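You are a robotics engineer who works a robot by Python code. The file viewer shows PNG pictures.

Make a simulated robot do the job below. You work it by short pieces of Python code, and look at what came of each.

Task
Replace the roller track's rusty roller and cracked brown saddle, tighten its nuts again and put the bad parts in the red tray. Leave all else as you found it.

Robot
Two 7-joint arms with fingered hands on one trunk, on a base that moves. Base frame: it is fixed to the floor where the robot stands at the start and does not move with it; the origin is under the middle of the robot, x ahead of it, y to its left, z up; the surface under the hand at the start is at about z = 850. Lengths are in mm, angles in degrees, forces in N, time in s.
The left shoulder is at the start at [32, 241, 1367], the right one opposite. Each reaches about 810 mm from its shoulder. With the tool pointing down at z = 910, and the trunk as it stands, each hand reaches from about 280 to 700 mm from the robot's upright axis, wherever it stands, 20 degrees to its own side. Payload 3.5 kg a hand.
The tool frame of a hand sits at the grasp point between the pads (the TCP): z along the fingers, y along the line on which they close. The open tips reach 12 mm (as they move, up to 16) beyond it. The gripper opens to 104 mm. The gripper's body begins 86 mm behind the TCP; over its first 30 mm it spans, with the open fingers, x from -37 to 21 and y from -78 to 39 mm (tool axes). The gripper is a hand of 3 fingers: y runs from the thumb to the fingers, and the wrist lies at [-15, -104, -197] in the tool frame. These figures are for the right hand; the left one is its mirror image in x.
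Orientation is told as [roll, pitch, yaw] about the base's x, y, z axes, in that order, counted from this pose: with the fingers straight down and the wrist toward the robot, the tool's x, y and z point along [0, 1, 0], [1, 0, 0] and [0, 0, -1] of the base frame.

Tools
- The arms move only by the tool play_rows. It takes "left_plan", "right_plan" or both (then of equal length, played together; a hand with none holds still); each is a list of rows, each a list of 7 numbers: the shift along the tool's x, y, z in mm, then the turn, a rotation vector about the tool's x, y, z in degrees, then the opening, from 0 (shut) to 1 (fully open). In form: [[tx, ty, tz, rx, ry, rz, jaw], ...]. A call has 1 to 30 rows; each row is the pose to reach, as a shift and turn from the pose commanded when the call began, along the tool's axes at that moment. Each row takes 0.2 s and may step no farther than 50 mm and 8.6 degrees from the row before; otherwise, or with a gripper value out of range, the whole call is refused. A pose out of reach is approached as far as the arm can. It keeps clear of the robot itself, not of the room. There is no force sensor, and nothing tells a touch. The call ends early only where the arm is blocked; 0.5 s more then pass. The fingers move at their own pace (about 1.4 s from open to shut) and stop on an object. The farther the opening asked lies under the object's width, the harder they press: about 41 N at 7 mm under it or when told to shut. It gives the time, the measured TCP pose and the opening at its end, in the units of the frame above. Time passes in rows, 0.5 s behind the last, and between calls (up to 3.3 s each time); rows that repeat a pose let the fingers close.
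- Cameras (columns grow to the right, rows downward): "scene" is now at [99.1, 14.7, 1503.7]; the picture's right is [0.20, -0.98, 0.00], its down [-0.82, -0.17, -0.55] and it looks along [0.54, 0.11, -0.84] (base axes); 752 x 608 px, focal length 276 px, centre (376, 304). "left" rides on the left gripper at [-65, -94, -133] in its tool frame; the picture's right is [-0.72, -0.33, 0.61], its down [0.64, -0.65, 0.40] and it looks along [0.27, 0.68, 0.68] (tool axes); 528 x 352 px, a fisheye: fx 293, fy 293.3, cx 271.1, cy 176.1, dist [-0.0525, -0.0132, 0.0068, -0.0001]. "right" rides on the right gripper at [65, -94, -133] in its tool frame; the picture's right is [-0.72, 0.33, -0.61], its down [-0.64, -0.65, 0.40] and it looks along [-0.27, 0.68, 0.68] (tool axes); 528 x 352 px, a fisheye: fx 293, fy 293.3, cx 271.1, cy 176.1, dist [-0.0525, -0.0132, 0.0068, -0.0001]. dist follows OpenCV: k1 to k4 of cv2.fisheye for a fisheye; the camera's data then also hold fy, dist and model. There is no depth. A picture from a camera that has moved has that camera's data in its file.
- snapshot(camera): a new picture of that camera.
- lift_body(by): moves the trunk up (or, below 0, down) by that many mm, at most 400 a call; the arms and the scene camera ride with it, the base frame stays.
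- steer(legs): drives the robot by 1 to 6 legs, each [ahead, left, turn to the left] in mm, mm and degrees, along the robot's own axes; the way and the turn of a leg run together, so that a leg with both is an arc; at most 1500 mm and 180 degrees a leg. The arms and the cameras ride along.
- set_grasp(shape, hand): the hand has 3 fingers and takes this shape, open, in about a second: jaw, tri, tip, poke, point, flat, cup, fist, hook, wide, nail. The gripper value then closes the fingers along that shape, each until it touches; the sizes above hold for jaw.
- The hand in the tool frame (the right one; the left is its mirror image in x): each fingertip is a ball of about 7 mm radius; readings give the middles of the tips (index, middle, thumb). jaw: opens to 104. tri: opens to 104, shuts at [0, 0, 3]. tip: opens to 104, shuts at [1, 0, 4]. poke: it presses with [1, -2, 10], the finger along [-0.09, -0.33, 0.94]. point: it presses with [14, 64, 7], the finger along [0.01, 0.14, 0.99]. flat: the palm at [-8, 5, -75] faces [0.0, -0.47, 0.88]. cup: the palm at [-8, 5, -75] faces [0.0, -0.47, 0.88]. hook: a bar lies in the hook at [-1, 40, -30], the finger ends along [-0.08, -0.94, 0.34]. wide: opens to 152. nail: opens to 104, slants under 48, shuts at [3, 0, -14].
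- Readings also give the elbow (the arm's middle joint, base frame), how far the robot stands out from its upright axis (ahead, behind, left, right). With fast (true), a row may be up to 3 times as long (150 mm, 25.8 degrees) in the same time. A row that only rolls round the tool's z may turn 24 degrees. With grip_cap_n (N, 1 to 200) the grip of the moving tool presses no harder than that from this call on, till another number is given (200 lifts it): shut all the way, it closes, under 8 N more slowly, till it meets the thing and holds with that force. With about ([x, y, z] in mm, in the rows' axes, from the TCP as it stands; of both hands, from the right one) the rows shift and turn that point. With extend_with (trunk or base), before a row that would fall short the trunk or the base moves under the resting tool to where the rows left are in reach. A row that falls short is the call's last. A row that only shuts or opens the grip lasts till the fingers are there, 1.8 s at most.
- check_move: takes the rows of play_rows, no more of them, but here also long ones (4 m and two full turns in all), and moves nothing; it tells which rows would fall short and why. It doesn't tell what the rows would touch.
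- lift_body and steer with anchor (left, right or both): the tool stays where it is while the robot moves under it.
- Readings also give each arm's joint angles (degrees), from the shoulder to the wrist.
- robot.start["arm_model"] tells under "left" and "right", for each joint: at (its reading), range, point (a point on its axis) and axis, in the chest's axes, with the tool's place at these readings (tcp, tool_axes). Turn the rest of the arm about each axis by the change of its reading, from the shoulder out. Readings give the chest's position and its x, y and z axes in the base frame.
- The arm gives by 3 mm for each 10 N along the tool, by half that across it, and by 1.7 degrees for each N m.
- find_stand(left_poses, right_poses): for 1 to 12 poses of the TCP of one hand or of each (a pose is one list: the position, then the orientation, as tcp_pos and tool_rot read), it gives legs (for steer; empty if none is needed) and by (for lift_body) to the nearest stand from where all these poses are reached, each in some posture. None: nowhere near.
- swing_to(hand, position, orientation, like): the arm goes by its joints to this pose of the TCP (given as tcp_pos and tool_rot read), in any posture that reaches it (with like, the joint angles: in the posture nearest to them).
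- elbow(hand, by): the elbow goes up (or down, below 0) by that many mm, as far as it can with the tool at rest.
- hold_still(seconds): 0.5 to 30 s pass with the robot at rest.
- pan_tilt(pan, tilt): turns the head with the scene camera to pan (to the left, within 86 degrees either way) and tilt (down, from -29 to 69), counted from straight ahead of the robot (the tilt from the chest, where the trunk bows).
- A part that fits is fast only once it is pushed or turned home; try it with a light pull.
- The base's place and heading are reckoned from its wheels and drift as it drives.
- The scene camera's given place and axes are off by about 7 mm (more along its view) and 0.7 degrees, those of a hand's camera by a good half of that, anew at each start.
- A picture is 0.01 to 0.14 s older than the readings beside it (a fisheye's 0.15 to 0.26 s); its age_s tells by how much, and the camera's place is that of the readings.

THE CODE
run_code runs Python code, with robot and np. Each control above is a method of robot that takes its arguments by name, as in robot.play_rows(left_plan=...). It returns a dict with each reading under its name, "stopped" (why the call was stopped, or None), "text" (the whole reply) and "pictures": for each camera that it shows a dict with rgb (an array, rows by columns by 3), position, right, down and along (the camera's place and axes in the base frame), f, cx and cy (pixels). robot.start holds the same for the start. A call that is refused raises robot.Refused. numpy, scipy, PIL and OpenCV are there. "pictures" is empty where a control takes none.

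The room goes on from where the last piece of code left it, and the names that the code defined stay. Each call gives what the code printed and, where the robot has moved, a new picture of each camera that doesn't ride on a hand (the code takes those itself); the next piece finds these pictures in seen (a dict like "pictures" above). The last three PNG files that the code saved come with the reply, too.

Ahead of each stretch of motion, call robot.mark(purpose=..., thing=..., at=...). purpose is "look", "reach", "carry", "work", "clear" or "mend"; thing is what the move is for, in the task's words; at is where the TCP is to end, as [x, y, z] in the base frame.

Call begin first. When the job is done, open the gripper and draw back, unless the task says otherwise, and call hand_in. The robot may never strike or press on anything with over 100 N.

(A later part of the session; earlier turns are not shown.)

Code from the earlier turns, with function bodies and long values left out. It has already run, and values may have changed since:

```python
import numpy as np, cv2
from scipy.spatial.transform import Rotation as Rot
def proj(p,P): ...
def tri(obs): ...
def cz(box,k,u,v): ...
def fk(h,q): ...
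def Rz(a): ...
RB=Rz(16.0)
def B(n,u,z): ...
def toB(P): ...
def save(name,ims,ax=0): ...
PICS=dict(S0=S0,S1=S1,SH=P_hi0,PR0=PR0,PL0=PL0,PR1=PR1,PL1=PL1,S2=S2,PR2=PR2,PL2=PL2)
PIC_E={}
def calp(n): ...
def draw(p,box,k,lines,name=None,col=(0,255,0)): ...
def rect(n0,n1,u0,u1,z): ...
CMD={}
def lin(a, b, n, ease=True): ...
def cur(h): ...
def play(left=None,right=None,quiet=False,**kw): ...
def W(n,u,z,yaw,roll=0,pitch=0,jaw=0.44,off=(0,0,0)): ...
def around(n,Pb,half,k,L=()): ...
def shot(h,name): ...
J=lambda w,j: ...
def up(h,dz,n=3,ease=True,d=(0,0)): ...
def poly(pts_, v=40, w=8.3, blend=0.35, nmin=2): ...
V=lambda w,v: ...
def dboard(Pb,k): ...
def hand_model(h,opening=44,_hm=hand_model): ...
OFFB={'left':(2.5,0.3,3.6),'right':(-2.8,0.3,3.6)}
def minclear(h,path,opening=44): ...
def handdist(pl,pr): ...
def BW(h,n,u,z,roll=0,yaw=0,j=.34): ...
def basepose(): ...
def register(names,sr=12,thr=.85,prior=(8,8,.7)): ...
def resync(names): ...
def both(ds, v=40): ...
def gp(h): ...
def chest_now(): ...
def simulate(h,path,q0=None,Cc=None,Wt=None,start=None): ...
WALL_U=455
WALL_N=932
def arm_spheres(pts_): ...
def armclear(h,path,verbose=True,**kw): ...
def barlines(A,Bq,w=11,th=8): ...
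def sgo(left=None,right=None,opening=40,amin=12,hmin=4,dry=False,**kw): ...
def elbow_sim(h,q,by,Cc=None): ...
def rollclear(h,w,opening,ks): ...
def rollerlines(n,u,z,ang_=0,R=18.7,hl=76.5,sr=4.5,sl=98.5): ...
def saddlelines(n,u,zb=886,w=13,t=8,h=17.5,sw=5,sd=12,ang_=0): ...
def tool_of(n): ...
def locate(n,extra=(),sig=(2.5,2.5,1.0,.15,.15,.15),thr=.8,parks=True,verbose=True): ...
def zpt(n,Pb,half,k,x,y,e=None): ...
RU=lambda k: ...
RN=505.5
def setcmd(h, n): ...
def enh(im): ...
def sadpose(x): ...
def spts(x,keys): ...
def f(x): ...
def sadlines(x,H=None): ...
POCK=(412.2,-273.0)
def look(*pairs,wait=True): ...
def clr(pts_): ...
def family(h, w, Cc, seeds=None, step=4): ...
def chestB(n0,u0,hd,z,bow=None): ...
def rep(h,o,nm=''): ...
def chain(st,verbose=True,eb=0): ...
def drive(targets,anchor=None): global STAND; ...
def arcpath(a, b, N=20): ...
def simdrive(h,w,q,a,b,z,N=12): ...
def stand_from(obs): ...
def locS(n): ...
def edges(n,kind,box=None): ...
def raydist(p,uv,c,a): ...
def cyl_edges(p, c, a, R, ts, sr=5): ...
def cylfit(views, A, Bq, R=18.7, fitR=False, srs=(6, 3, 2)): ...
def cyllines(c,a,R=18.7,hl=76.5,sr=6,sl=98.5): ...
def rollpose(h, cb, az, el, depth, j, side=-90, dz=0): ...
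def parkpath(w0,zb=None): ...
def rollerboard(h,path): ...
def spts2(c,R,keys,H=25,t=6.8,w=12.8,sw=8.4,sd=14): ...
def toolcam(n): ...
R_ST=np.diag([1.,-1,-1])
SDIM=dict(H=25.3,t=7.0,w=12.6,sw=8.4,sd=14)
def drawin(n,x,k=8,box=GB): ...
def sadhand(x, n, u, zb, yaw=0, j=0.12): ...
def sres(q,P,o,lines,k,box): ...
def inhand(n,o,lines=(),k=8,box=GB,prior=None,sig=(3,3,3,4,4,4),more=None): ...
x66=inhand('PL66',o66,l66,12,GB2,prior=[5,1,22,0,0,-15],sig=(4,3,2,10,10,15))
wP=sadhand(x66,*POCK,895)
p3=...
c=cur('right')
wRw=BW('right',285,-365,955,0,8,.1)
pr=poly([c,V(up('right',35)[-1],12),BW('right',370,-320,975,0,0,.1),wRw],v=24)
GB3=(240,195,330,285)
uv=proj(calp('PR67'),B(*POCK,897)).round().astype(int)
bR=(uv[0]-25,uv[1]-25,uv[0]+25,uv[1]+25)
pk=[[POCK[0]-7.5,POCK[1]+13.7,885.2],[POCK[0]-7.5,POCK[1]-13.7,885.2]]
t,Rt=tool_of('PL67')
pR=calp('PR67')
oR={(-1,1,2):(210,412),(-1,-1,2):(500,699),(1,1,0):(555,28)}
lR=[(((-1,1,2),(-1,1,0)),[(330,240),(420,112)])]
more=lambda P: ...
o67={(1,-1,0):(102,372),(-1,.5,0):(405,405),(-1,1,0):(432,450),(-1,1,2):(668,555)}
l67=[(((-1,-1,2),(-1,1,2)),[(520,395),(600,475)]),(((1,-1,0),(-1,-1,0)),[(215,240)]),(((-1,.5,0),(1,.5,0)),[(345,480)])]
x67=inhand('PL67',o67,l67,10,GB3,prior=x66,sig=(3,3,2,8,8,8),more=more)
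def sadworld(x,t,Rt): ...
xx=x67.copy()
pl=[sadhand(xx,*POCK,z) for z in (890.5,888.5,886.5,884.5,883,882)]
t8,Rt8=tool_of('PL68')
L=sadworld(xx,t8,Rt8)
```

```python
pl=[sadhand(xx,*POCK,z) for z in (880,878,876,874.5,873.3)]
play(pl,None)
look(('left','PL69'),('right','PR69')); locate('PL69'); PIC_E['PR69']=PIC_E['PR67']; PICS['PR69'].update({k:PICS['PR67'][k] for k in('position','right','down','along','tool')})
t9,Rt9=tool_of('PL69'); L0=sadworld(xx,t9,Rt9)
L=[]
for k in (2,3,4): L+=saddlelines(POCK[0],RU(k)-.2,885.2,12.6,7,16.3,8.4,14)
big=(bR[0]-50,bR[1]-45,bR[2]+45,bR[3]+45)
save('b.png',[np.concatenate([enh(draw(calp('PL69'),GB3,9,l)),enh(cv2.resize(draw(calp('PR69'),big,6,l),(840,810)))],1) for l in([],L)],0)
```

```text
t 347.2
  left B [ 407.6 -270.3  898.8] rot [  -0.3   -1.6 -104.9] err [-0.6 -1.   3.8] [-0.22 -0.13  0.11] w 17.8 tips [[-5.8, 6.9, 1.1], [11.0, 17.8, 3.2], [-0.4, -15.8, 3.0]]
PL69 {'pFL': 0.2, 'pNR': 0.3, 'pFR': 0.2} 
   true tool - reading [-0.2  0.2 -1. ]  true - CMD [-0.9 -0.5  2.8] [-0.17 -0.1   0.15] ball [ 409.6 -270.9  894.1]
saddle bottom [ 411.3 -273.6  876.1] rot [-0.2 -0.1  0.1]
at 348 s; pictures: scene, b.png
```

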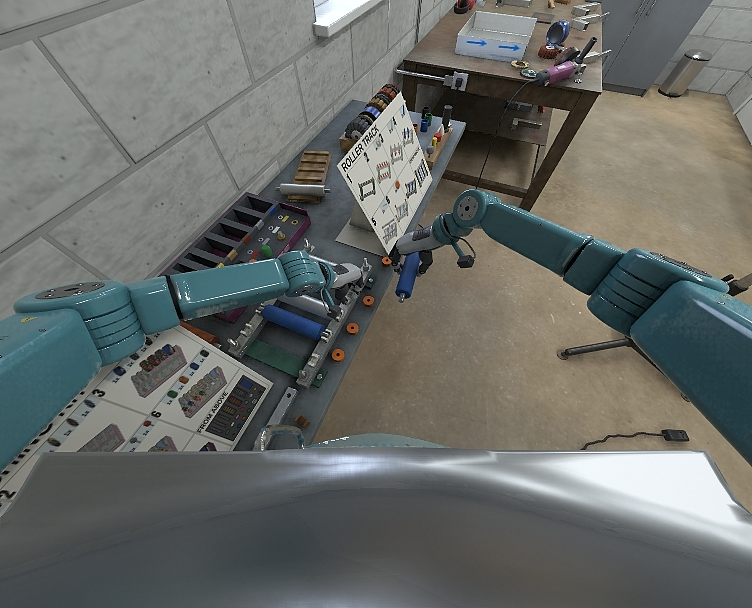

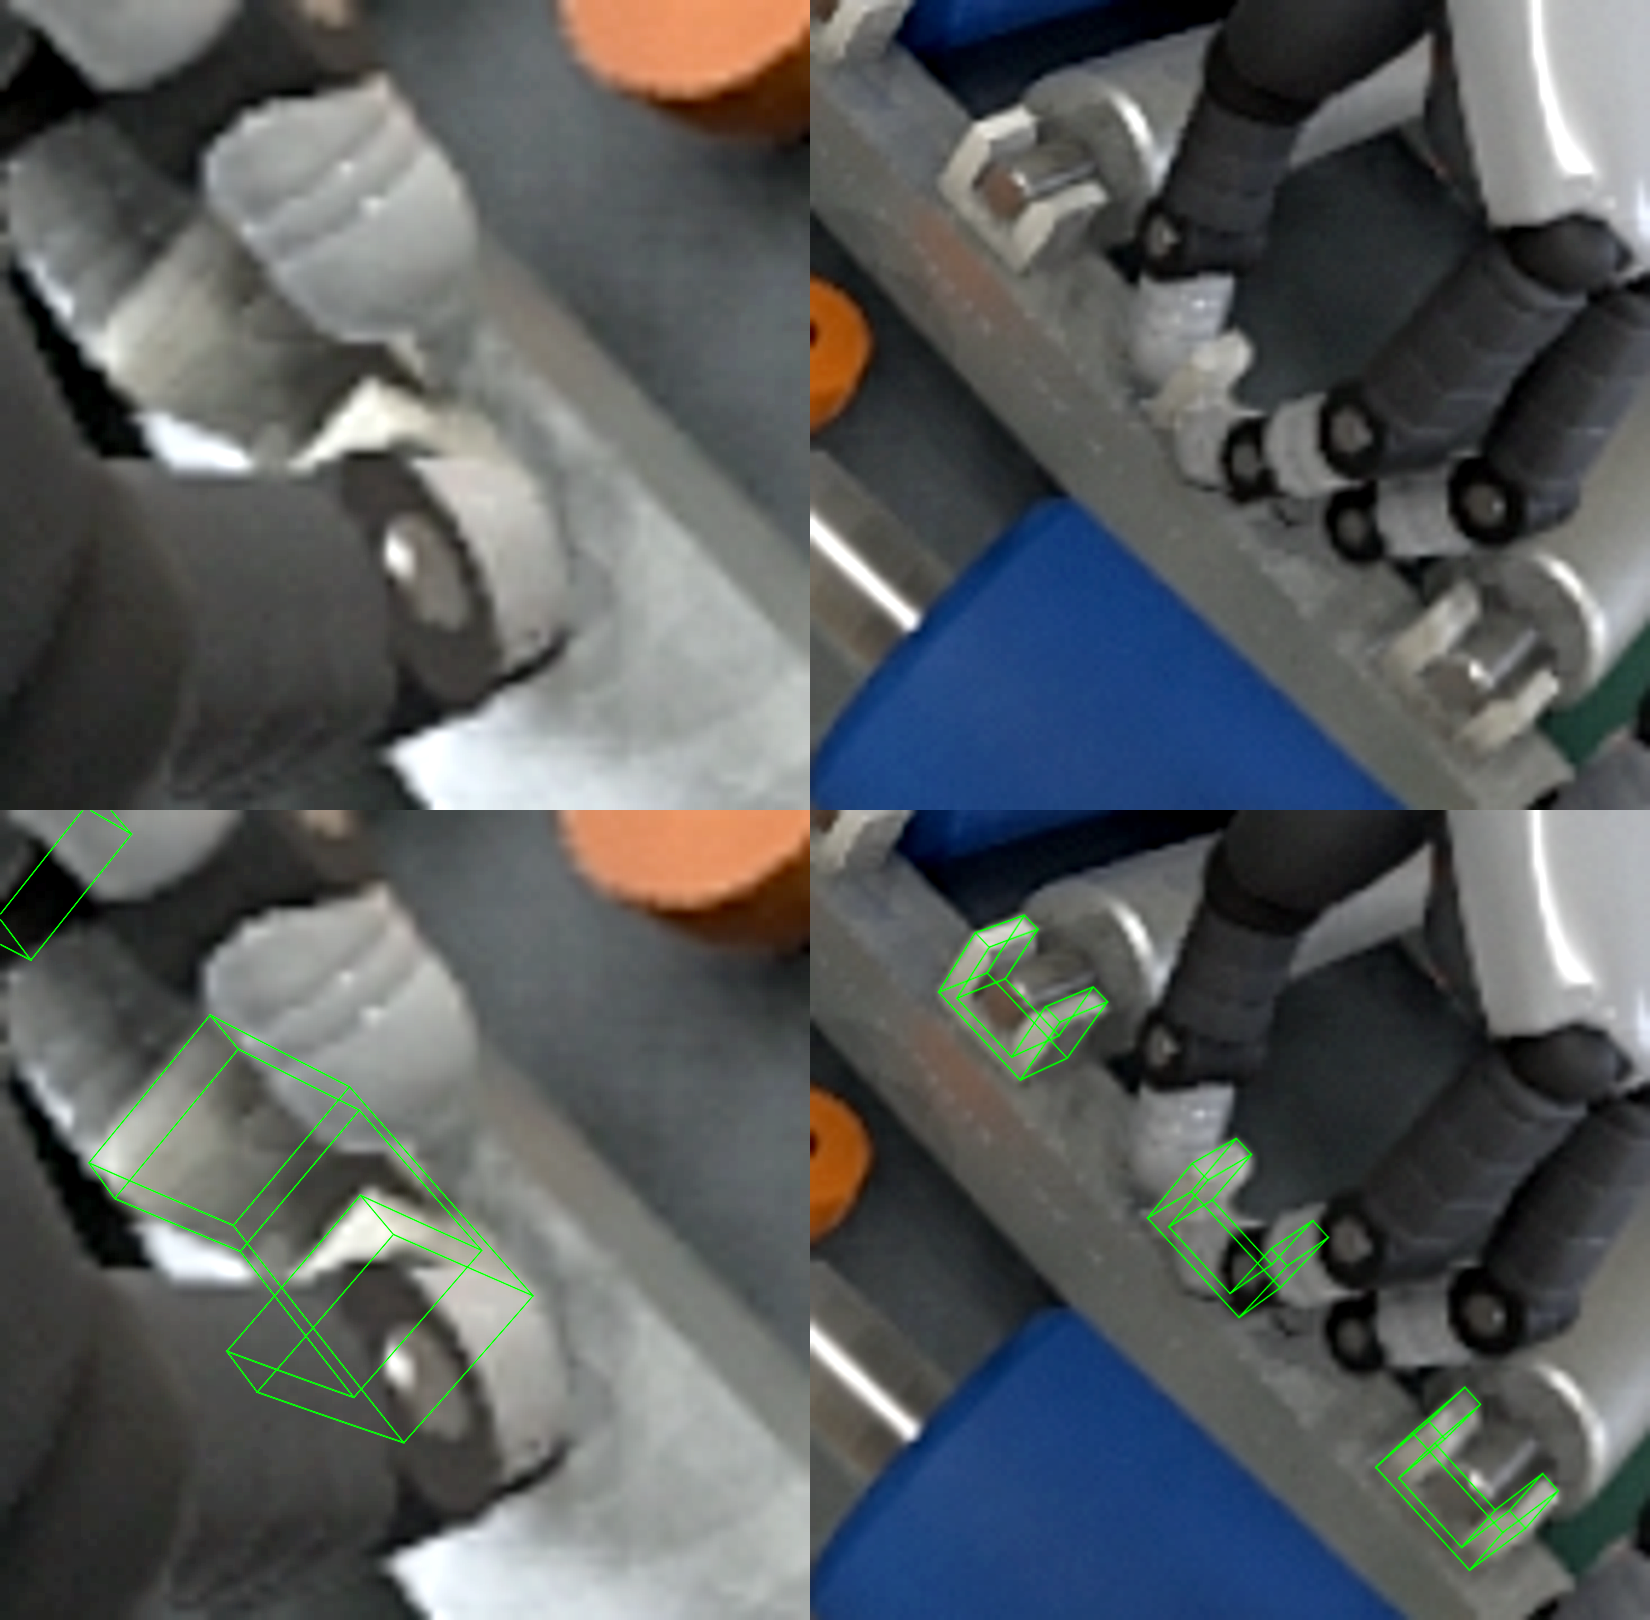

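```python
play([sadhand(xx,*POCK,z) for z in (876,877.6,878.6)],None)
look(('left','PL70'),('right','PR70')); locate('PL70'); PIC_E['PR70']=PIC_E['PR67']; PICS['PR70'].update({k:PICS['PR67'][k] for k in('position','right','down','along','tool')})
t9,Rt9=tool_of('PL70'); L0=sadworld(xx,t9,Rt9)
save('b.png',[np.concatenate([enh(draw(calp('PL'+n),GB3,9,[])),enh(cv2.resize(draw(calp('PR'+n),bR,16,L),(810,810)))],1) for n in('69','70')],0)
```

```text
t 348.8
  left B [ 407.9 -270.   900.2] rot [  -0.4   -1.6 -105.1] err [-0.3 -0.6 -0.1] [-0.2  -0.04 -0.09] w 17.8 tips [[-5.8, 6.9, 1.1], [11.0, 17.8, 3.2], [-0.4, -15.8, 3.0]]
PL70 {'pFL': 0.3, 'pNR': 0.4, 'pFR': 0.2} 
   true tool - reading [-0.2  0.2 -0.9]  true - CMD [ 0.2 -0.4 -0.7] [-0.19 -0.07  0.08] ball [ 410.7 -270.7  895.9]
saddle bottom [ 412.4 -273.4  877.9] rot [-0.2 -0.1  0.1]
at 349 s; pictures: scene, b.png
```

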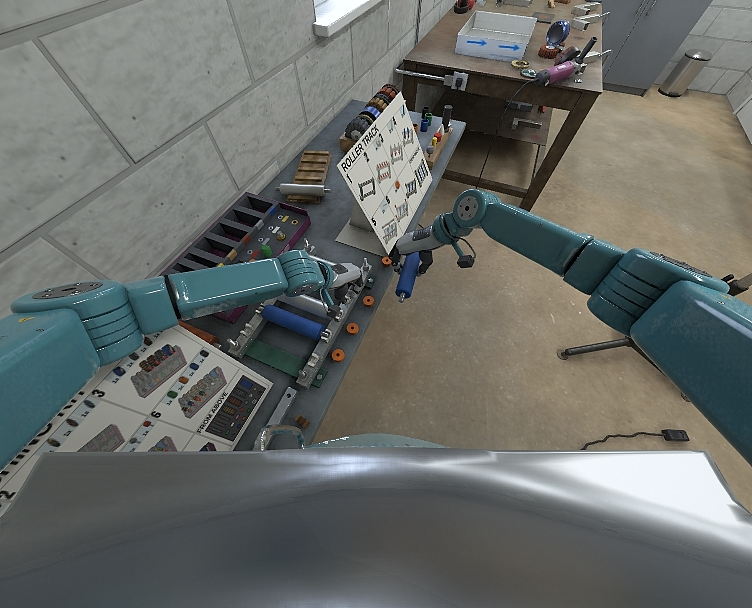

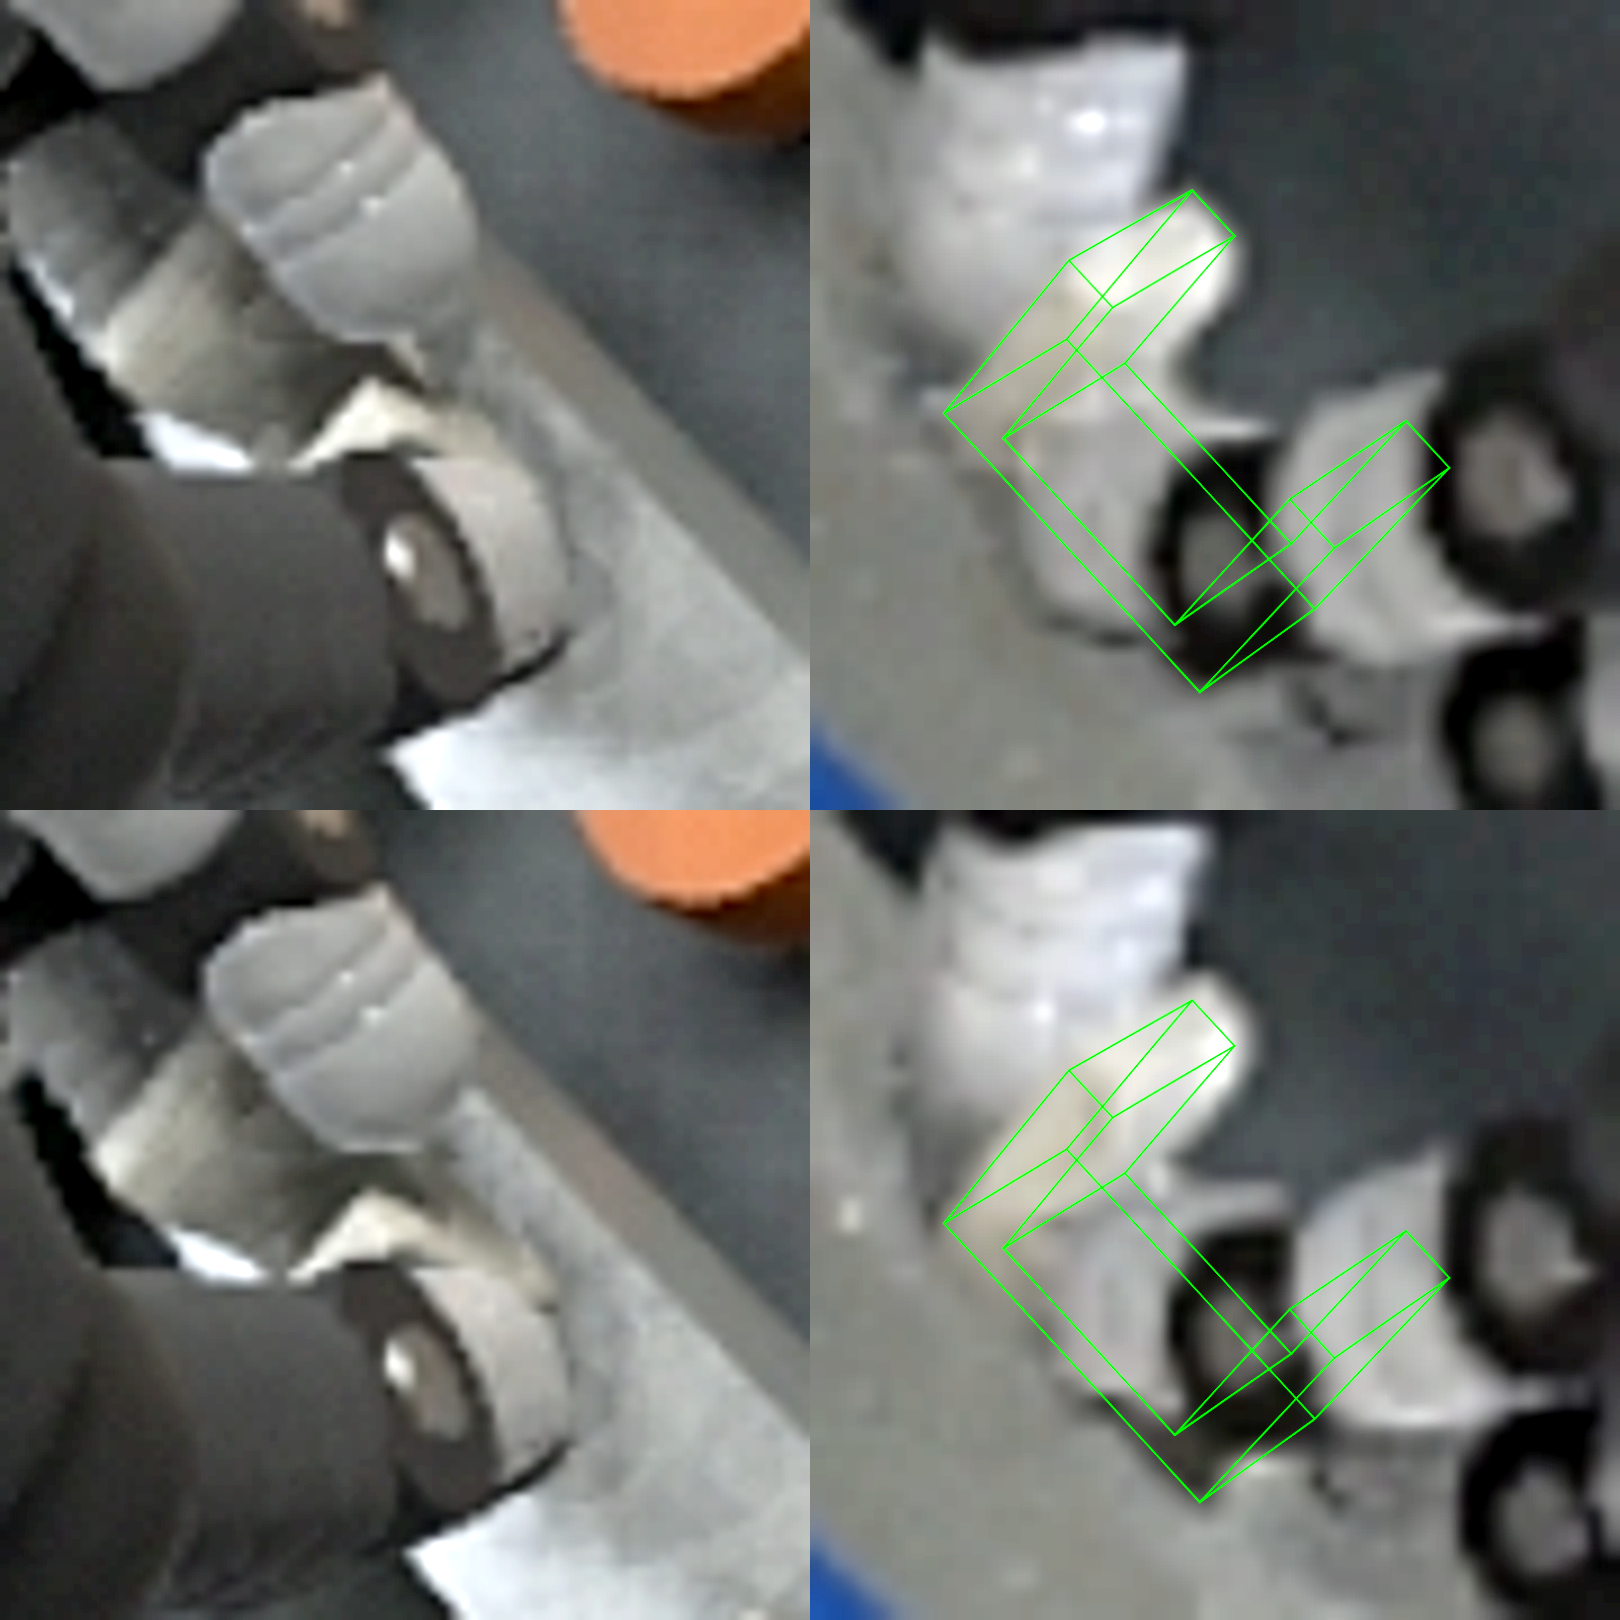

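```python
w=sadhand(xx,*POCK,874.2)
play([sadhand(xx,*POCK,876.5),w,sadhand(xx,*POCK,875.5,j=.12),sadhand(xx,*POCK,876.4,j=.36)],None)
look(('left','PL71'),('right','PR71'))
PIC_E['PR71']=PIC_E['PR67']; PICS['PR71'].update({k:PICS['PR67'][k] for k in('position','right','down','along','tool')}); locate('PL71')
save('b.png',[np.concatenate([enh(draw(calp('PL71'),GB3,9,l)),enh(cv2.resize(draw(calp('PR71'),bR,16,l),(810,810)))],1) for l in([],L)],0)
c0=np.array([770,-640,880.]); a0=np.array([np.cos(np.radians(22)),np.sin(np.radians(22)),0])
shot('scene','S71')
ims=[]
for n in ('S71','S47','SH','PR5','S23','PL61'):
    try: ims.append(cv2.resize(around(n,c0,45,6,cyllines(B(*c0),RB@a0,19)),(540,540)))
    except Exception as e: print(n,e); ims.append(np.zeros((540,540,3),np.uint8))
save('a.png',[np.concatenate(ims[:3],1),np.concatenate(ims[3:],1)],0)
```

```text
t 351.3
  left B [ 407.1 -267.5  899.3] rot [  -0.4   -1.6 -105. ] err [-1.1  1.8  1.2] [-0.2  -0.04  0.01] w 40.3 tips [[-5.9, 25.3, 3.3], [10.8, 26.2, 4.1], [0.0, -30.5, 2.6]]
PL71 {'pFL': 0.2, 'pNR': 0.3, 'pFR': 0.2} 
   true tool - reading [ 0.5 -0.6 -1.1]  true - CMD [-0.5  0.7 -0.3] [-0.18 -0.1   0.09] ball [ 410.  -269.7  894.1]
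at 352 s; pictures: scene, b.png, a.png
```

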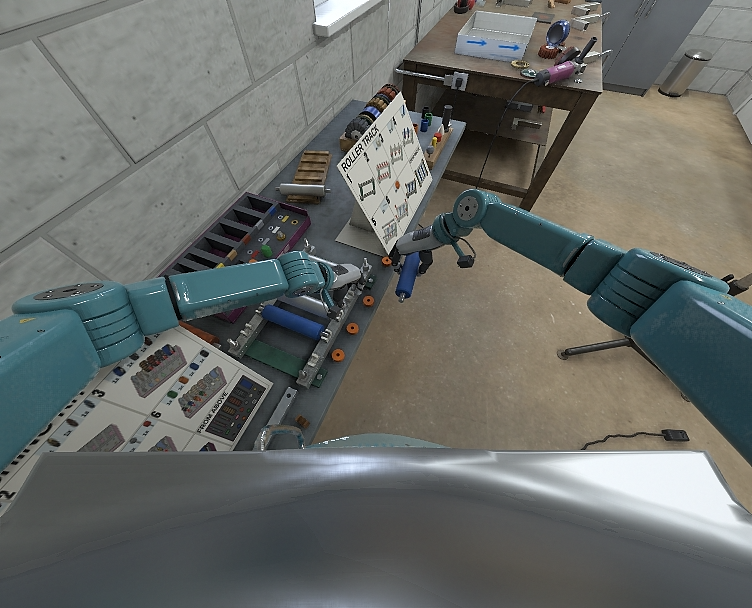

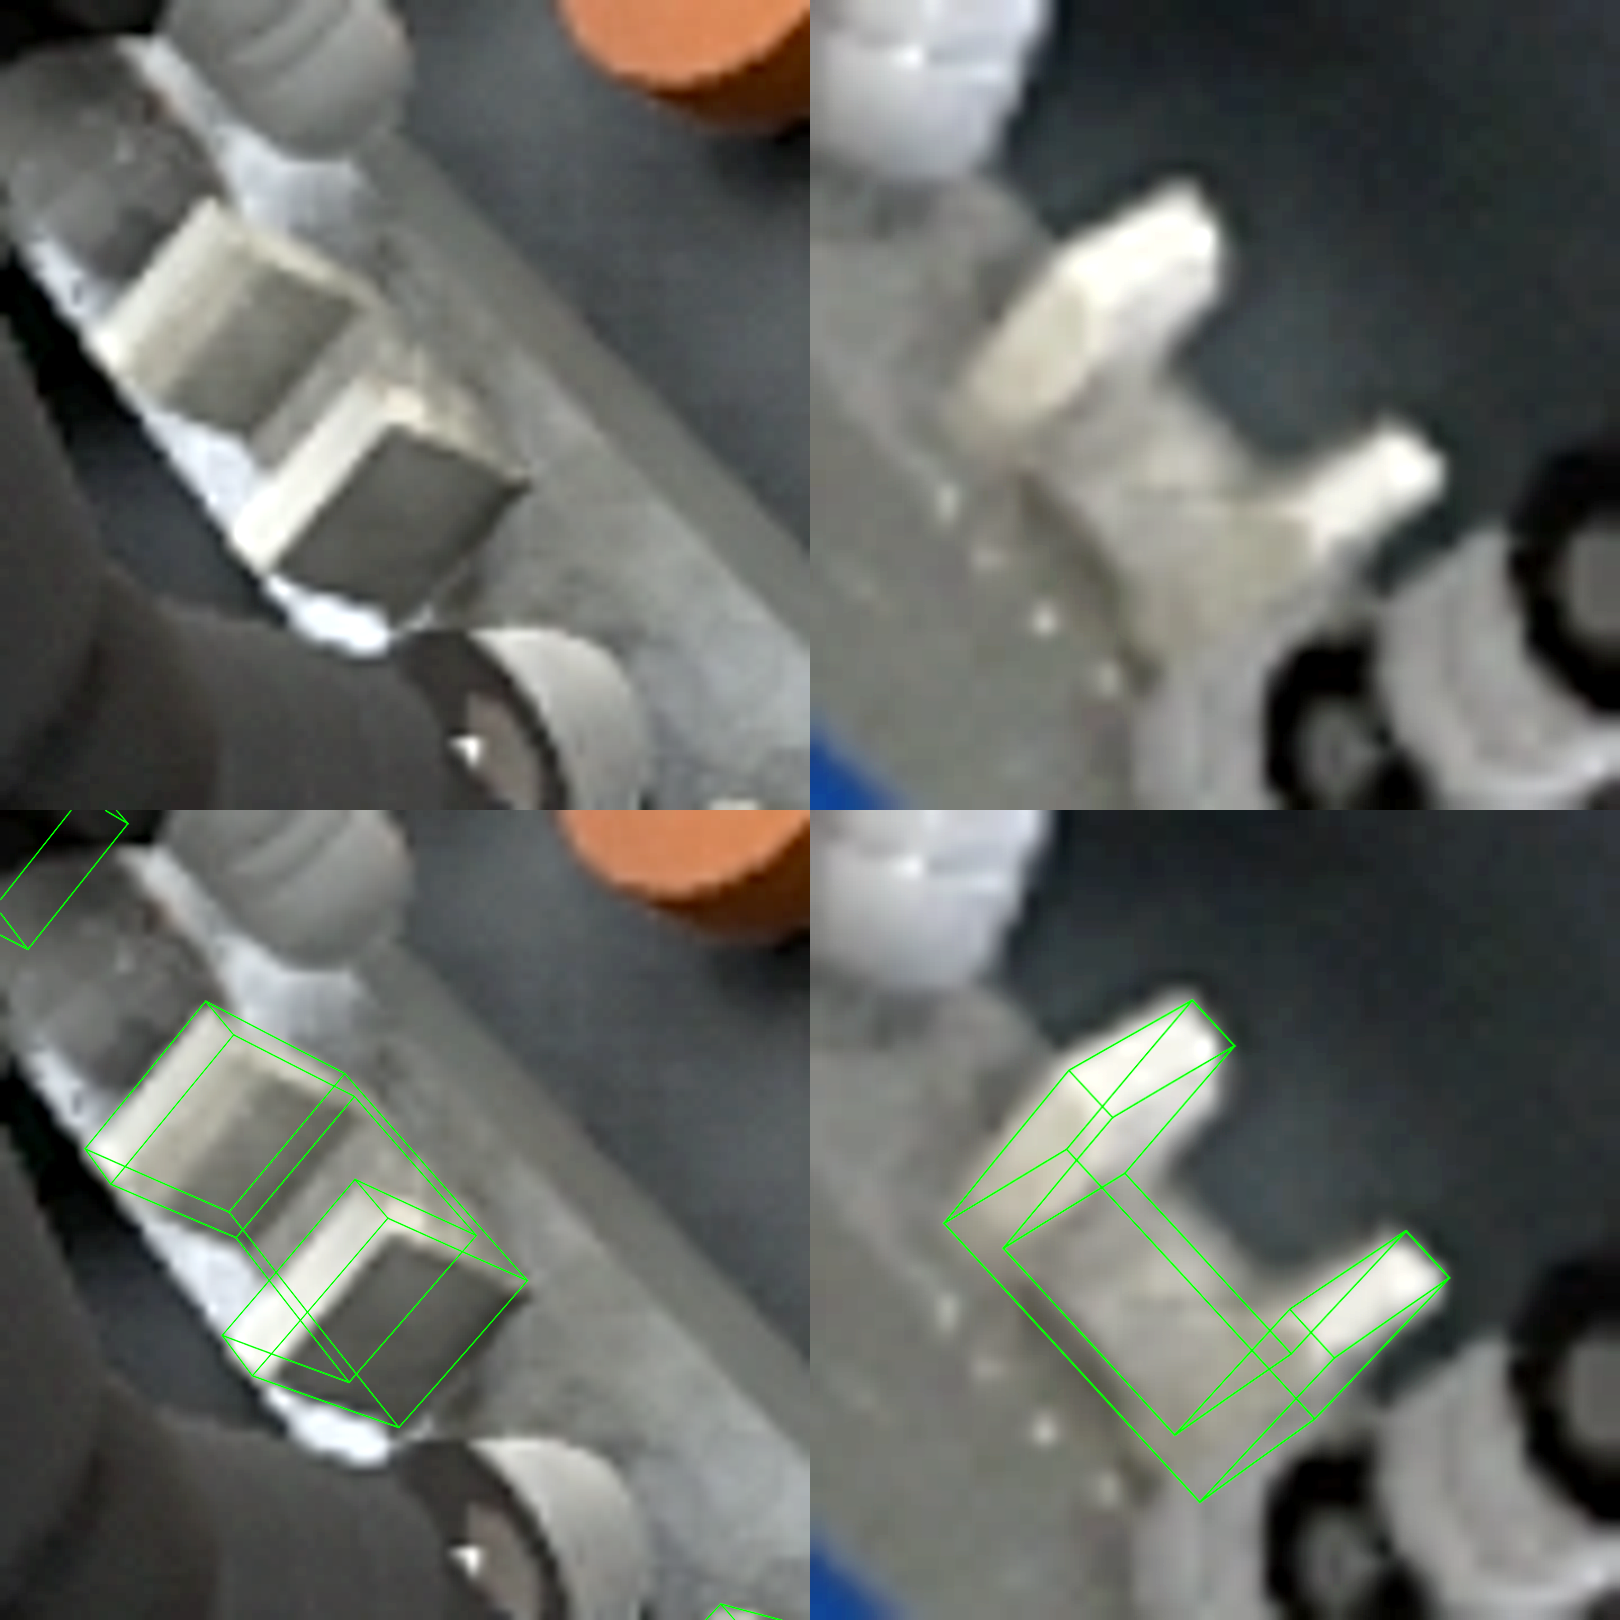

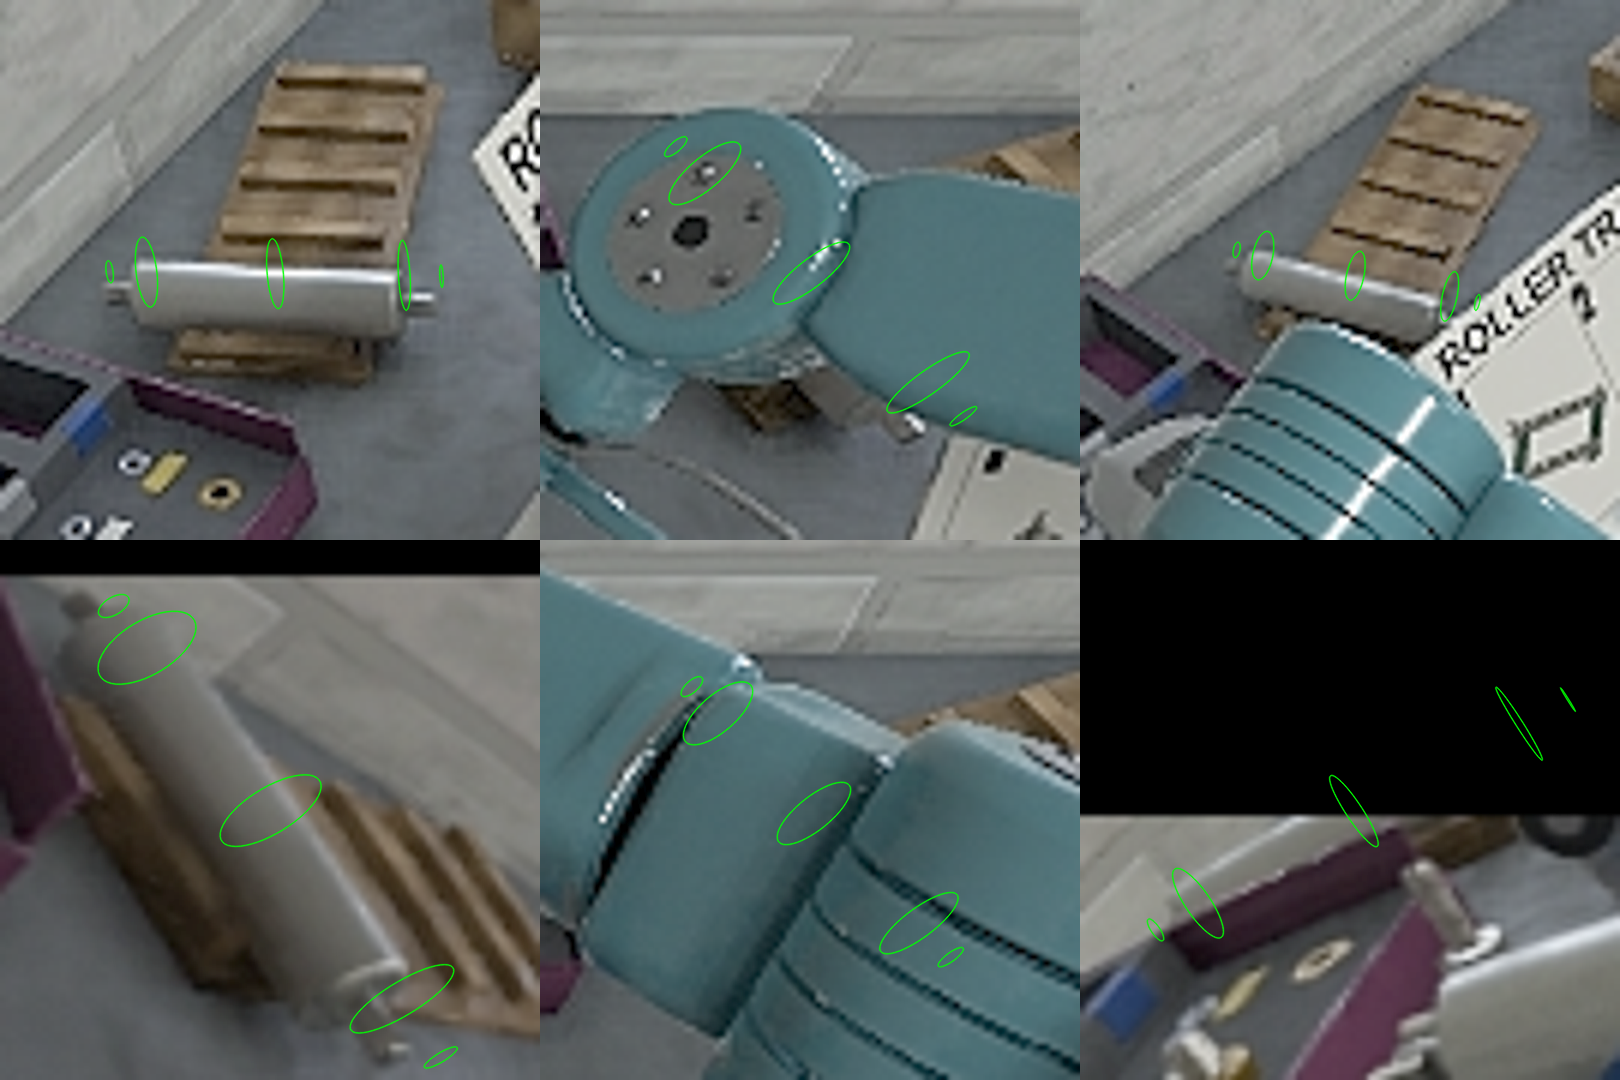

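```python
def zz(n,x,y): uv=proj(calp(n),B(*c0)).round().astype(int); return (calp(n),*cz((uv[0]-45,uv[1]-45),6,x,y))
Fe=tri([zz('S71',108,293),zz('PR5',75,63),zz('SH',150,265)]); Ne=tri([zz('S71',433,303),zz('PR5',388,510),zz('S47',368,432)])
print(toB(Fe[0]).round(),Fe[1],toB(Ne[0]).round(),Ne[1],np.linalg.norm(Fe[0]-Ne[0]))
NEW=toB((Fe[0]+Ne[0])/2); d_=toB(Fe[0]-Ne[0]); azN=np.degrees(np.arctan2(d_[1],d_[0])); print(NEW.round(1),azN)
def relpose(w,a,b):
    # pose w (world) carried along with the base from bench pose a to b
    Q=Rz(b[2]-a[2]); return (Q@(w[0]-B(a[0],a[1],0))+B(b[0],b[1],0),Q@w[1],w[2])
def ridecheck(h,q,w,a,bs,z=1371,roller=False,opening=36):
    best={}; P_,R_m=hand_model(h,opening); a0=a
    for b in bs:
        for i,s in enumerate(arcpath(a,b,24)):
            C,c=chestB(*s,z); pts_=(fk(h,q)[2]@C.T+c)@RB; P,R=arm_spheres(pts_); ww=relpose(w,a0,s); X=(ww[0]+P_@ww[1].T)@RB; P=np.r_[P,X]; R=np.r_[R,R_m]
            if roller: P=np.r_[P,(ww[0]+np.linspace(-85,85,9)[:,None]*ww[1][:,0])@RB]; R=np.r_[R,np.full(9,19)]
            for nm,d in (('wallL',WALL_U-P[:,1]),('wallB',WALL_N-P[:,0]),('boardL',dboard(P,'L')),('boardR',dboard(P,'R')),('bench',np.hypot(np.maximum(0,345-P[:,0]),np.maximum(0,P[:,2]-930)))):
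                m=(d-R).min()
                if nm not in best or m<best[nm][0]: best[nm]=(round(float(m)),i)
        a=b
    print('   ride',h,{k:v for k,v in best.items() if v[0]<130}); return min(v[0] for v in best.values())
bp=basepose()
for st in ((150,-430,45),(150,-400,35),(150,-450,35),(150,-470,55)):
    print(st); Cc=chestB(*st,1371)
    w4=BW('right',RN,RU(3),985,0,90,.1); wpre=relpose(w4,st,bp)
    o=simulate('right',poly([cur('right'),wpre],v=30)); rep('right',o,'pre '); q=o[-1][0]
    ridecheck('right',q,wpre,bp,[st],roller=True)
    o=simulate('right',lin(w4,BW('right',RN,RU(3),890,0,90),4),q0=q,Cc=Cc); rep('right',o,'slot4'); q=o[-1][0]
    for yN in (azN+90,azN-90):
        ym=(90+yN)/2 if yN>0 else 20
        p=poly([BW('right',RN,RU(3),890,0,90),BW('right',RN,RU(3),990,0,90),BW('right',640,-300,1000,0,90 if yN>0 else 30),BW('right',740,-380,1000,0,ym if yN>0 else -20),BW('right',NEW[0],NEW[1],975,0,yN),BW('right',NEW[0],NEW[1],NEW[2]-4,0,yN)],v=45)
        o=simulate('right',p,q0=q,Cc=Cc); rep('right',o,'new %d'%yN); print('        ',minclear('right',p))
```

```text
[ 857. -590.  875.] [[-0.3, 0.0], [0.8, 0.5], [-0.2, 0.1]] [ 673. -653.  877.] [[-0.3, 0.6], [0.6, 0.3], [0.5, -0.3]] 193.89200602397202
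[ 764.8 -621.6  876. ] 18.960548315398192
(150, -430, 45)
   pre  clear 288@0/8 err 0.0 margin 20 elbow [-210. -182. 1227.] q [ 42.  54. -73. 124.  36. -51.  29.]
   ride right {'boardR': (40, 22), 'bench': (40, 23)}
   slot4 clear -19@3/4 err 0.2 margin 23 elbow [ 578. -633. 1187.] q [ 35.  48. -77. 109.  28. -39.  27.]
   new 108 clear -12@0/18 err 0.2 margin 17 elbow [ 586. -702. 1240.] q [  31.   64.  -68.   34.  147.  -68. -126.]
         (0, (37.0, [-15.0, -104.0, -197.0]))
   new -71 clear -12@0/26 err 0.2 margin 11 elbow [ 558. -713. 1205.] q [ 13.  58. -36.  80.  31. -89. 133.]
         (0, (37.0, [-15.0, -104.0, -197.0]))
(150, -400, 35)
   pre  clear 288@0/7 err 0.0 margin 24 elbow [-177. -198. 1219.] q [ 47.  48. -76. 120.  43. -51.  19.]
   ride right {'boardR': (34, 22), 'bench': (40, 23)}
   slot4 clear -30@3/4 err 0.2 margin 27 elbow [ 543. -641. 1182.] q [ 39.  42. -80. 105.  36. -39.  15.]
   new 108 clear -18@0/18 err 63.7 margin 0 elbow [ 568. -645. 1218.] q [  46.   46.  -57.   10.  120.  -82. -129.]
         (0, (37.0, [-15.0, -104.0, -197.0]))
   new -71 clear -18@0/26 err 0.2 margin 10 elbow [ 519. -692. 1177.] q [ 24.  47. -38.  71.  21. -90. 121.]
         (0, (37.0, [-15.0, -104.0, -197.0]))
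(150, -450, 35)
   pre  clear 285@0/7 err 0.0 margin 32 elbow [-129. -212. 1210.] q [ 51.  39. -78. 112.  44. -53.  20.]
   ride right {'boardR': (25, 22), 'bench': (40, 23)}
   slot4 clear -32@3/4 err 0.2 margin 34 elbow [ 545. -644. 1174.] q [ 43.  34. -81.  97.  38. -41.  16.]
   new 108 clear -20@0/18 err 2.4 margin 9 elbow [ 571. -674. 1216.] q [  49.   42.  -61.   11.  122.  -78. -125.]
         (0, (37.0, [-15.0, -104.0, -197.0]))
   new -71 clear -20@0/26 err 0.2 margin 5 elbow [ 523. -704. 1164.] q [ 28.  40. -38.  68.  17. -94. 121.]
         (0, (37.0, [-15.0, -104.0, -197.0]))
(150, -470, 55)
   pre  clear 292@0/8 err 0.0 margin 18 elbow [-234. -169. 1237.] q [ 39.  60. -71. 126.  31. -52.  38.]
   ride right {'boardR': (25, 14), 'bench': (40, 23)}
   slot4 clear -10@3/4 err 0.2 margin 20 elbow [ 610. -621. 1195.] q [ 31.  52. -74. 111.  21. -40.  39.]
   new 108 clear -15@17/18 err 5.8 margin 0 elbow [ 538. -724. 1166.] q [ 170.  135. -147.   53.   81.  -85. -109.]
         (0, (37.0, [-15.0, -104.0, -197.0]))
   new -71 clear -4@0/26 err 0.2 margin 12 elbow [ 609. -715. 1248.] q [  6.  69. -42.  85.  43. -83. 147.]
         (0, (37.0, [-15.0, -104.0, -197.0]))
at 352 s; pictures: none, as the robot has not moved
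```

```python
def newpath(pitch=0):
    yN=azN+90
    return poly([BW('right',RN,RU(3),890,0,90),BW('right',RN,RU(3),985,0,90),BW('right',660,-295,995,0,92),BW('right',745,-420,990,0,100),W(NEW[0],NEW[1],965,yN,pitch=pitch,off=OFFB['right']),W(NEW[0],NEW[1],873,yN,pitch=pitch,off=OFFB['right'])],v=45)
for st in ((150,-430,45),(155,-450,45),(155,-440,50),(160,-470,45)):
  for eb in (70,110):
    print(st,eb); Cc=chestB(*st,1371)
    w4=BW('right',RN,RU(3),985,0,90,.1); wpre=relpose(w4,st,bp)
    o=simulate('right',poly([cur('right'),wpre],v=30)); q,e=elbow_sim('right',o[-1][0],eb)
    ridecheck('right',q,wpre,bp,[st],roller=True)
    o=simulate('right',lin(w4,BW('right',RN,RU(3),890,0,90),4),q0=q,Cc=Cc); rep('right',o,'slot4'); q=o[-1][0]
    p=newpath(); o=simulate('right',p,q0=q,Cc=Cc); rep('right',o,'new  ')
    p=poly([p[-1],BW('right',NEW[0],NEW[1],985,0,azN+90),BW('right',750,-420,1000,0,100),BW('right',660,-280,1000,0,92),BW('right',RN+10,RU(0)-20,975,0,90),BW('right',RN,RU(0),890,0,90)],v=40)
    o=simulate('right',p,q0=o[-1][0],Cc=Cc); rep('right',o,'slot1')
print(minclear('right',newpath()),minclear('right',p))
```

```text
(150, -430, 45) 70
   ride right {'boardR': (49, 13), 'bench': (40, 23)}
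   slot4 clear 1@3/4 err 0.2 margin 23 elbow [ 617. -591. 1242.] q [  59.   47. -108.  109.   17.  -33.   55.]
   new   clear 9@0/18 err 0.1 margin 0 elbow [ 596. -695. 1252.] q [  41.   65.  -93.   35.  164.  -66. -131.]
   slot1 clear 48@21/22 err 0.0 margin 2 elbow [ 564. -436. 1218.] q [ 62.  16. -99.  70.  47. -31.  31.]
(150, -430, 45) 110
   ride right {'boardR': (49, 13), 'bench': (40, 23)}
   slot4 clear 12@3/4 err 0.2 margin 21 elbow [ 628. -563. 1269.] q [  70.   44. -122.  109.    8.  -31.   71.]
   new   clear 20@0/18 err 0.1 margin 0 elbow [ 596. -695. 1252.] q [  41.   65.  -93.   35.  164.  -66. -131.]
   slot1 clear 48@21/22 err 0.0 margin 2 elbow [ 564. -436. 1219.] q [ 62.  16. -99.  70.  47. -31.  31.]
(155, -450, 45) 70
   ride right {'boardR': (51, 13), 'bench': (40, 23)}
   slot4 clear 0@3/4 err 0.2 margin 25 elbow [ 619. -595. 1235.] q [  59.   44. -106.  106.   19.  -34.   54.]
   new   clear 7@0/18 err 0.0 margin 0 elbow [ 603. -719. 1262.] q [  44.   67.  -96.   42.  164.  -61. -128.]
   slot1 clear 54@21/22 err 0.0 margin 2 elbow [ 558. -433. 1226.] q [  65.   11. -103.   65.   51.  -28.   31.]
(155, -450, 45) 110
   ride right {'boardR': (51, 13), 'bench': (40, 23)}
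   slot4 clear 11@3/4 err 0.2 margin 25 elbow [ 630. -568. 1263.] q [  69.   41. -120.  106.   12.  -32.   69.]
   new   clear 19@0/18 err 0.0 margin 0 elbow [ 604. -719. 1262.] q [  44.   67.  -96.   42.  164.  -61. -128.]
   slot1 clear 55@21/22 err 0.0 margin 2 elbow [ 558. -432. 1227.] q [  65.   11. -104.   65.   51.  -28.   31.]
(155, -440, 50) 70
   ride right {'boardR': (40, 14), 'bench': (40, 23)}
   slot4 clear 8@3/4 err 0.2 margin 19 elbow [ 637. -576. 1248.] q [  59.   51. -110.  112.   10.  -35.   64.]
   new   clear 15@0/18 err 0.0 margin 0 elbow [ 608. -710. 1267.] q [  25.   73.  -77.   44.  164.  -61. -131.]
   slot1 clear 2@21/22 err 0.2 margin 1 elbow [ 560. -456. 1173.] q [ 48.  21. -76.  75.  39. -41.  21.]
(155, -440, 50) 110
   ride right {'boardR': (40, 14), 'bench': (40, 23)}
   slot4 clear 20@3/4 err 0.2 margin 18 elbow [ 647. -544. 1275.] q [  71.   47. -125.  112.    2.  -34.   81.]
   new   clear 26@0/18 err 0.0 margin 0 elbow [ 608. -710. 1267.] q [  25.   73.  -77.   44.  164.  -61. -131.]
   slot1 clear 2@21/22 err 0.2 margin 1 elbow [ 560. -456. 1173.] q [ 48.  21. -76.  75.  39. -41.  21.]
(160, -470, 45) 70
   ride right {'boardR': (52, 22), 'bench': (40, 23)}
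   slot4 clear -1@3/4 err 0.2 margin 28 elbow [ 621. -598. 1230.] q [  59.   41. -105.  104.   21.  -35.   52.]
   new   clear 6@0/18 err 0.0 margin 0 elbow [ 612. -739. 1270.] q [  48.   68. -100.   47.  164.  -57. -126.]
   slot1 clear 63@21/22 err 0.0 margin 2 elbow [ 549. -428. 1237.] q [  68.    6. -110.   58.   58.  -25.   30.]
(160, -470, 45) 110
   ride right {'boardR': (53, 21), 'bench': (40, 23)}
   slot4 clear 9@3/4 err 0.2 margin 27 elbow [ 631. -572. 1258.] q [  69.   38. -118.  104.   15.  -32.   67.]
   new   clear 17@0/18 err 0.0 margin 0 elbow [ 611. -739. 1269.] q [  48.   68.  -99.   47.  164.  -57. -126.]
   slot1 clear 62@21/22 err 0.0 margin 3 elbow [ 549. -428. 1237.] q [  67.    6. -109.   58.   58.  -25.   30.]
(0, (37.0, [-15.0, -104.0, -197.0])) (21, (25.7, [-13.0, 46.0, -42.0]))
at 352 s; pictures: none, as the robot has not moved
```

```python
STM=(95,-170,0); STR=(160,-460,45)
w4=BW('right',RN,RU(3),975,0,90,.1); wpre=relpose(w4,STM,bp)
pr=poly([cur('right'),wpre],v=30); o=simulate('right',pr); rep('right',o,'pre'); qr=o[-1][0]; print(toB(wpre[0]).round())
ridecheck('right',qr,wpre,bp,[STM],roller=True)
wl=BW('left',440,-60,1010,0,0,.36); wlp=relpose(wl,STM,bp); print(toB(wlp[0]).round())
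pl=poly([cur('left'),V(up('left',40)[-1],15),J(wlp,.36)],v=35); o=simulate('left',pl); rep('left',o,'pre'); ql=o[-1][0]
ridecheck('left',ql,wlp,bp,[STM,STR])
Cc=chestB(*STM,1371)
o=simulate('right',lin(w4,BW('right',RN,RU(3),890,0,90),4),q0=qr,Cc=Cc); rep('right',o,'slot4'); q=o[-1][0]
for wa in (BW('right',RN+40,RU(3),1000,0,90),BW('right',600,-290,1010,0,92),BW('right',560,-290,1040,0,92)):
    o=simulate('right',poly([BW('right',RN,RU(3),890,0,90),BW('right',RN,RU(3),960,0,90),wa]),q0=q,Cc=Cc); rep('right',o,'up')
    for eb in (0,60):
        q1=o[-1][0]
        if eb: q1,_=elbow_sim('right',q1,eb,Cc)
        o2=simdrive('right',wa,q1,STM,STR,1371); rep('right',o2,'  drive %d'%eb)
        p=poly([wa,BW('right',680,-300,1000,0,94),BW('right',750,-420,990,0,100),BW('right',NEW[0],NEW[1],965,0,azN+90),BW('right',NEW[0],NEW[1],873,0,azN+90)],v=45)
        o3=simulate('right',p,q0=o2[-1][0],Cc=chestB(*STR,1371)); rep('right',o3,'  new')
```

```text
pre clear 285@0/6 err 0.2 margin 47 elbow [-130. -223. 1229.] q [ 55.  40. -76.  94.  88. -54. -47.]
[ 220. -258.  979.]
   ride right {'boardR': (51, 22), 'bench': (30, 23)}
[ 389. -117. 1014.]
   pre clear 5@8/9 err 0.1 margin 12 elbow [ 604.  122. 1182.] q [ 43.  37. -79. 132.  11. -97.  82.]
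   ride left {'boardL': (8, 0), 'bench': (72, 23)}
   slot4 clear 24@3/4 err 0.1 margin 52 elbow [ 325. -554. 1192.] q [ 48.  34. -77.  80.  89. -48. -59.]
   up clear 27@0/5 err 0.2 margin 53 elbow [ 353. -564. 1239.] q [ 60.  36. -74.  86.  93. -59. -52.]
     drive 0 clear 58@4/12 err 0.0 margin 27 elbow [ 619. -649. 1232.] q [ 48.  51. -72. 117.  45. -52.  23.]
     new clear 77@0/15 err 0.0 margin 21 elbow [ 594. -745. 1249.] q [  28.   67.  -64.   46.  143.  -61. -119.]
     drive 60 clear 76@1/12 err 0.0 margin 27 elbow [ 648. -623. 1301.] q [  75.   52. -104.  117.   42.  -40.   40.]
     new clear 83@12/15 err 0.0 margin 0 elbow [ 609. -732. 1268.] q [  46.   68.  -98.   46.  164.  -58. -127.]
   up clear 27@0/6 err 0.1 margin 49 elbow [ 376. -534. 1249.] q [ 64.  29. -71.  68.  99. -66. -65.]
     drive 0 clear 70@1/12 err 0.0 margin 32 elbow [ 629. -669. 1261.] q [ 53.  57. -74. 112.  60. -45.   8.]
     new clear 83@11/14 err 0.0 margin 20 elbow [ 595. -745. 1250.] q [  28.   67.  -65.   46.  144.  -61. -120.]
     drive 60 clear 92@0/12 err 0.1 margin 14 elbow [ 655. -626. 1364.] q [  95.   53. -126.  112.   56.  -23.   32.]
     new clear 83@11/14 err 0.0 margin 0 elbow [ 610. -732. 1268.] q [  46.   68.  -98.   46.  164.  -58. -127.]
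   up clear 27@0/6 err 0.2 margin 50 elbow [ 359. -570. 1258.] q [ 64.  37. -72.  85.  97. -65. -55.]
     drive 0 clear 83@7/12 err 0.0 margin 23 elbow [ 630. -668. 1264.] q [ 54.  57. -72. 121.  55. -52.  19.]
     new clear 83@12/15 err 0.2 margin 20 elbow [ 595. -745. 1250.] q [  28.   67.  -65.   46.  144.  -61. -120.]
     drive 60 clear 106@0/12 err 0.0 margin 23 elbow [ 652. -646. 1338.] q [  85.   57. -109.  121.   53.  -38.   33.]
     new clear 83@14/15 err 0.1 margin 0 elbow [ 610. -732. 1268.] q [  46.   68.  -98.   46.  164.  -58. -127.]
at 352 s; pictures: none, as the robot has not moved
```

```python
STM=(80,-170,0)
w4=BW('right',RN,RU(3),975,0,90,.1); wpre=relpose(w4,STM,bp)
pr=poly([cur('right'),wpre],v=30); o=simulate('right',pr); qr=o[-1][0]
mr=ridecheck('right',qr,wpre,bp,[STM],roller=True)
o=simulate('right',lin(w4,BW('right',RN,RU(3),890,0,90),4),q0=qr,Cc=chestB(*STM,1371)); rep('right',o,'slot4')
for n_,u_,z_,y_ in ((440,-60,1060,-25),(440,-80,1040,-35),(420,-60,1050,-35),(470,-100,1020,-35)):
    wl=BW('left',n_,u_,z_,0,y_,.36); wlp=relpose(wl,STM,bp); print(toB(wlp[0]).round())
    pl=poly([cur('left'),V(up('left',40)[-1],15),J(wlp,.36)],v=35); o=simulate('left',pl); rep('left',o,'pre'); ql=o[-1][0]
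    ridecheck('left',ql,wlp,bp,[STM,STR]); print('    apart',handdist([wl],[w4]))
```

```text
ride right {'boardR': (50, 21), 'bench': (30, 23)}
   slot4 clear 27@3/4 err 0.1 margin 55 elbow [ 317. -545. 1191.] q [ 49.  32. -76.  76.  91. -49. -62.]
[ 394. -130. 1064.]
   pre clear 35@0/10 err 0.2 margin 8 elbow [ 648.  125. 1247.] q [ 57.  47. -80. 136.  30. -77.  63.]
   ride left {'wallL': (113, 19), 'boardL': (61, 0), 'bench': (122, 23)}
    apart [135.]
[ 376. -137. 1044.]
   pre clear 35@0/9 err 0.2 margin 13 elbow [ 644.  119. 1243.] q [ 58.  45. -83. 131.  31. -69.  54.]
   ride left {'wallL': (120, 20), 'boardL': (58, 0), 'bench': (102, 23)}
    apart [105.]
[ 387. -111. 1054.]
   pre clear 35@0/10 err 0.2 margin 7 elbow [ 657.  142. 1253.] q [ 57.  50. -83. 137.  31. -69.  55.]
   ride left {'wallL': (96, 18), 'boardL': (67, 0), 'bench': (112, 23)}
    apart [132.]
[ 370. -173. 1024.]
   pre clear 35@0/8 err 0.2 margin 22 elbow [ 628.   96. 1233.] q [ 58.  39. -84. 122.  31. -66.  52.]
   ride left {'boardL': (49, 0), 'bench': (82, 23)}
    apart [77.]
at 352 s; pictures: none, as the robot has not moved
```

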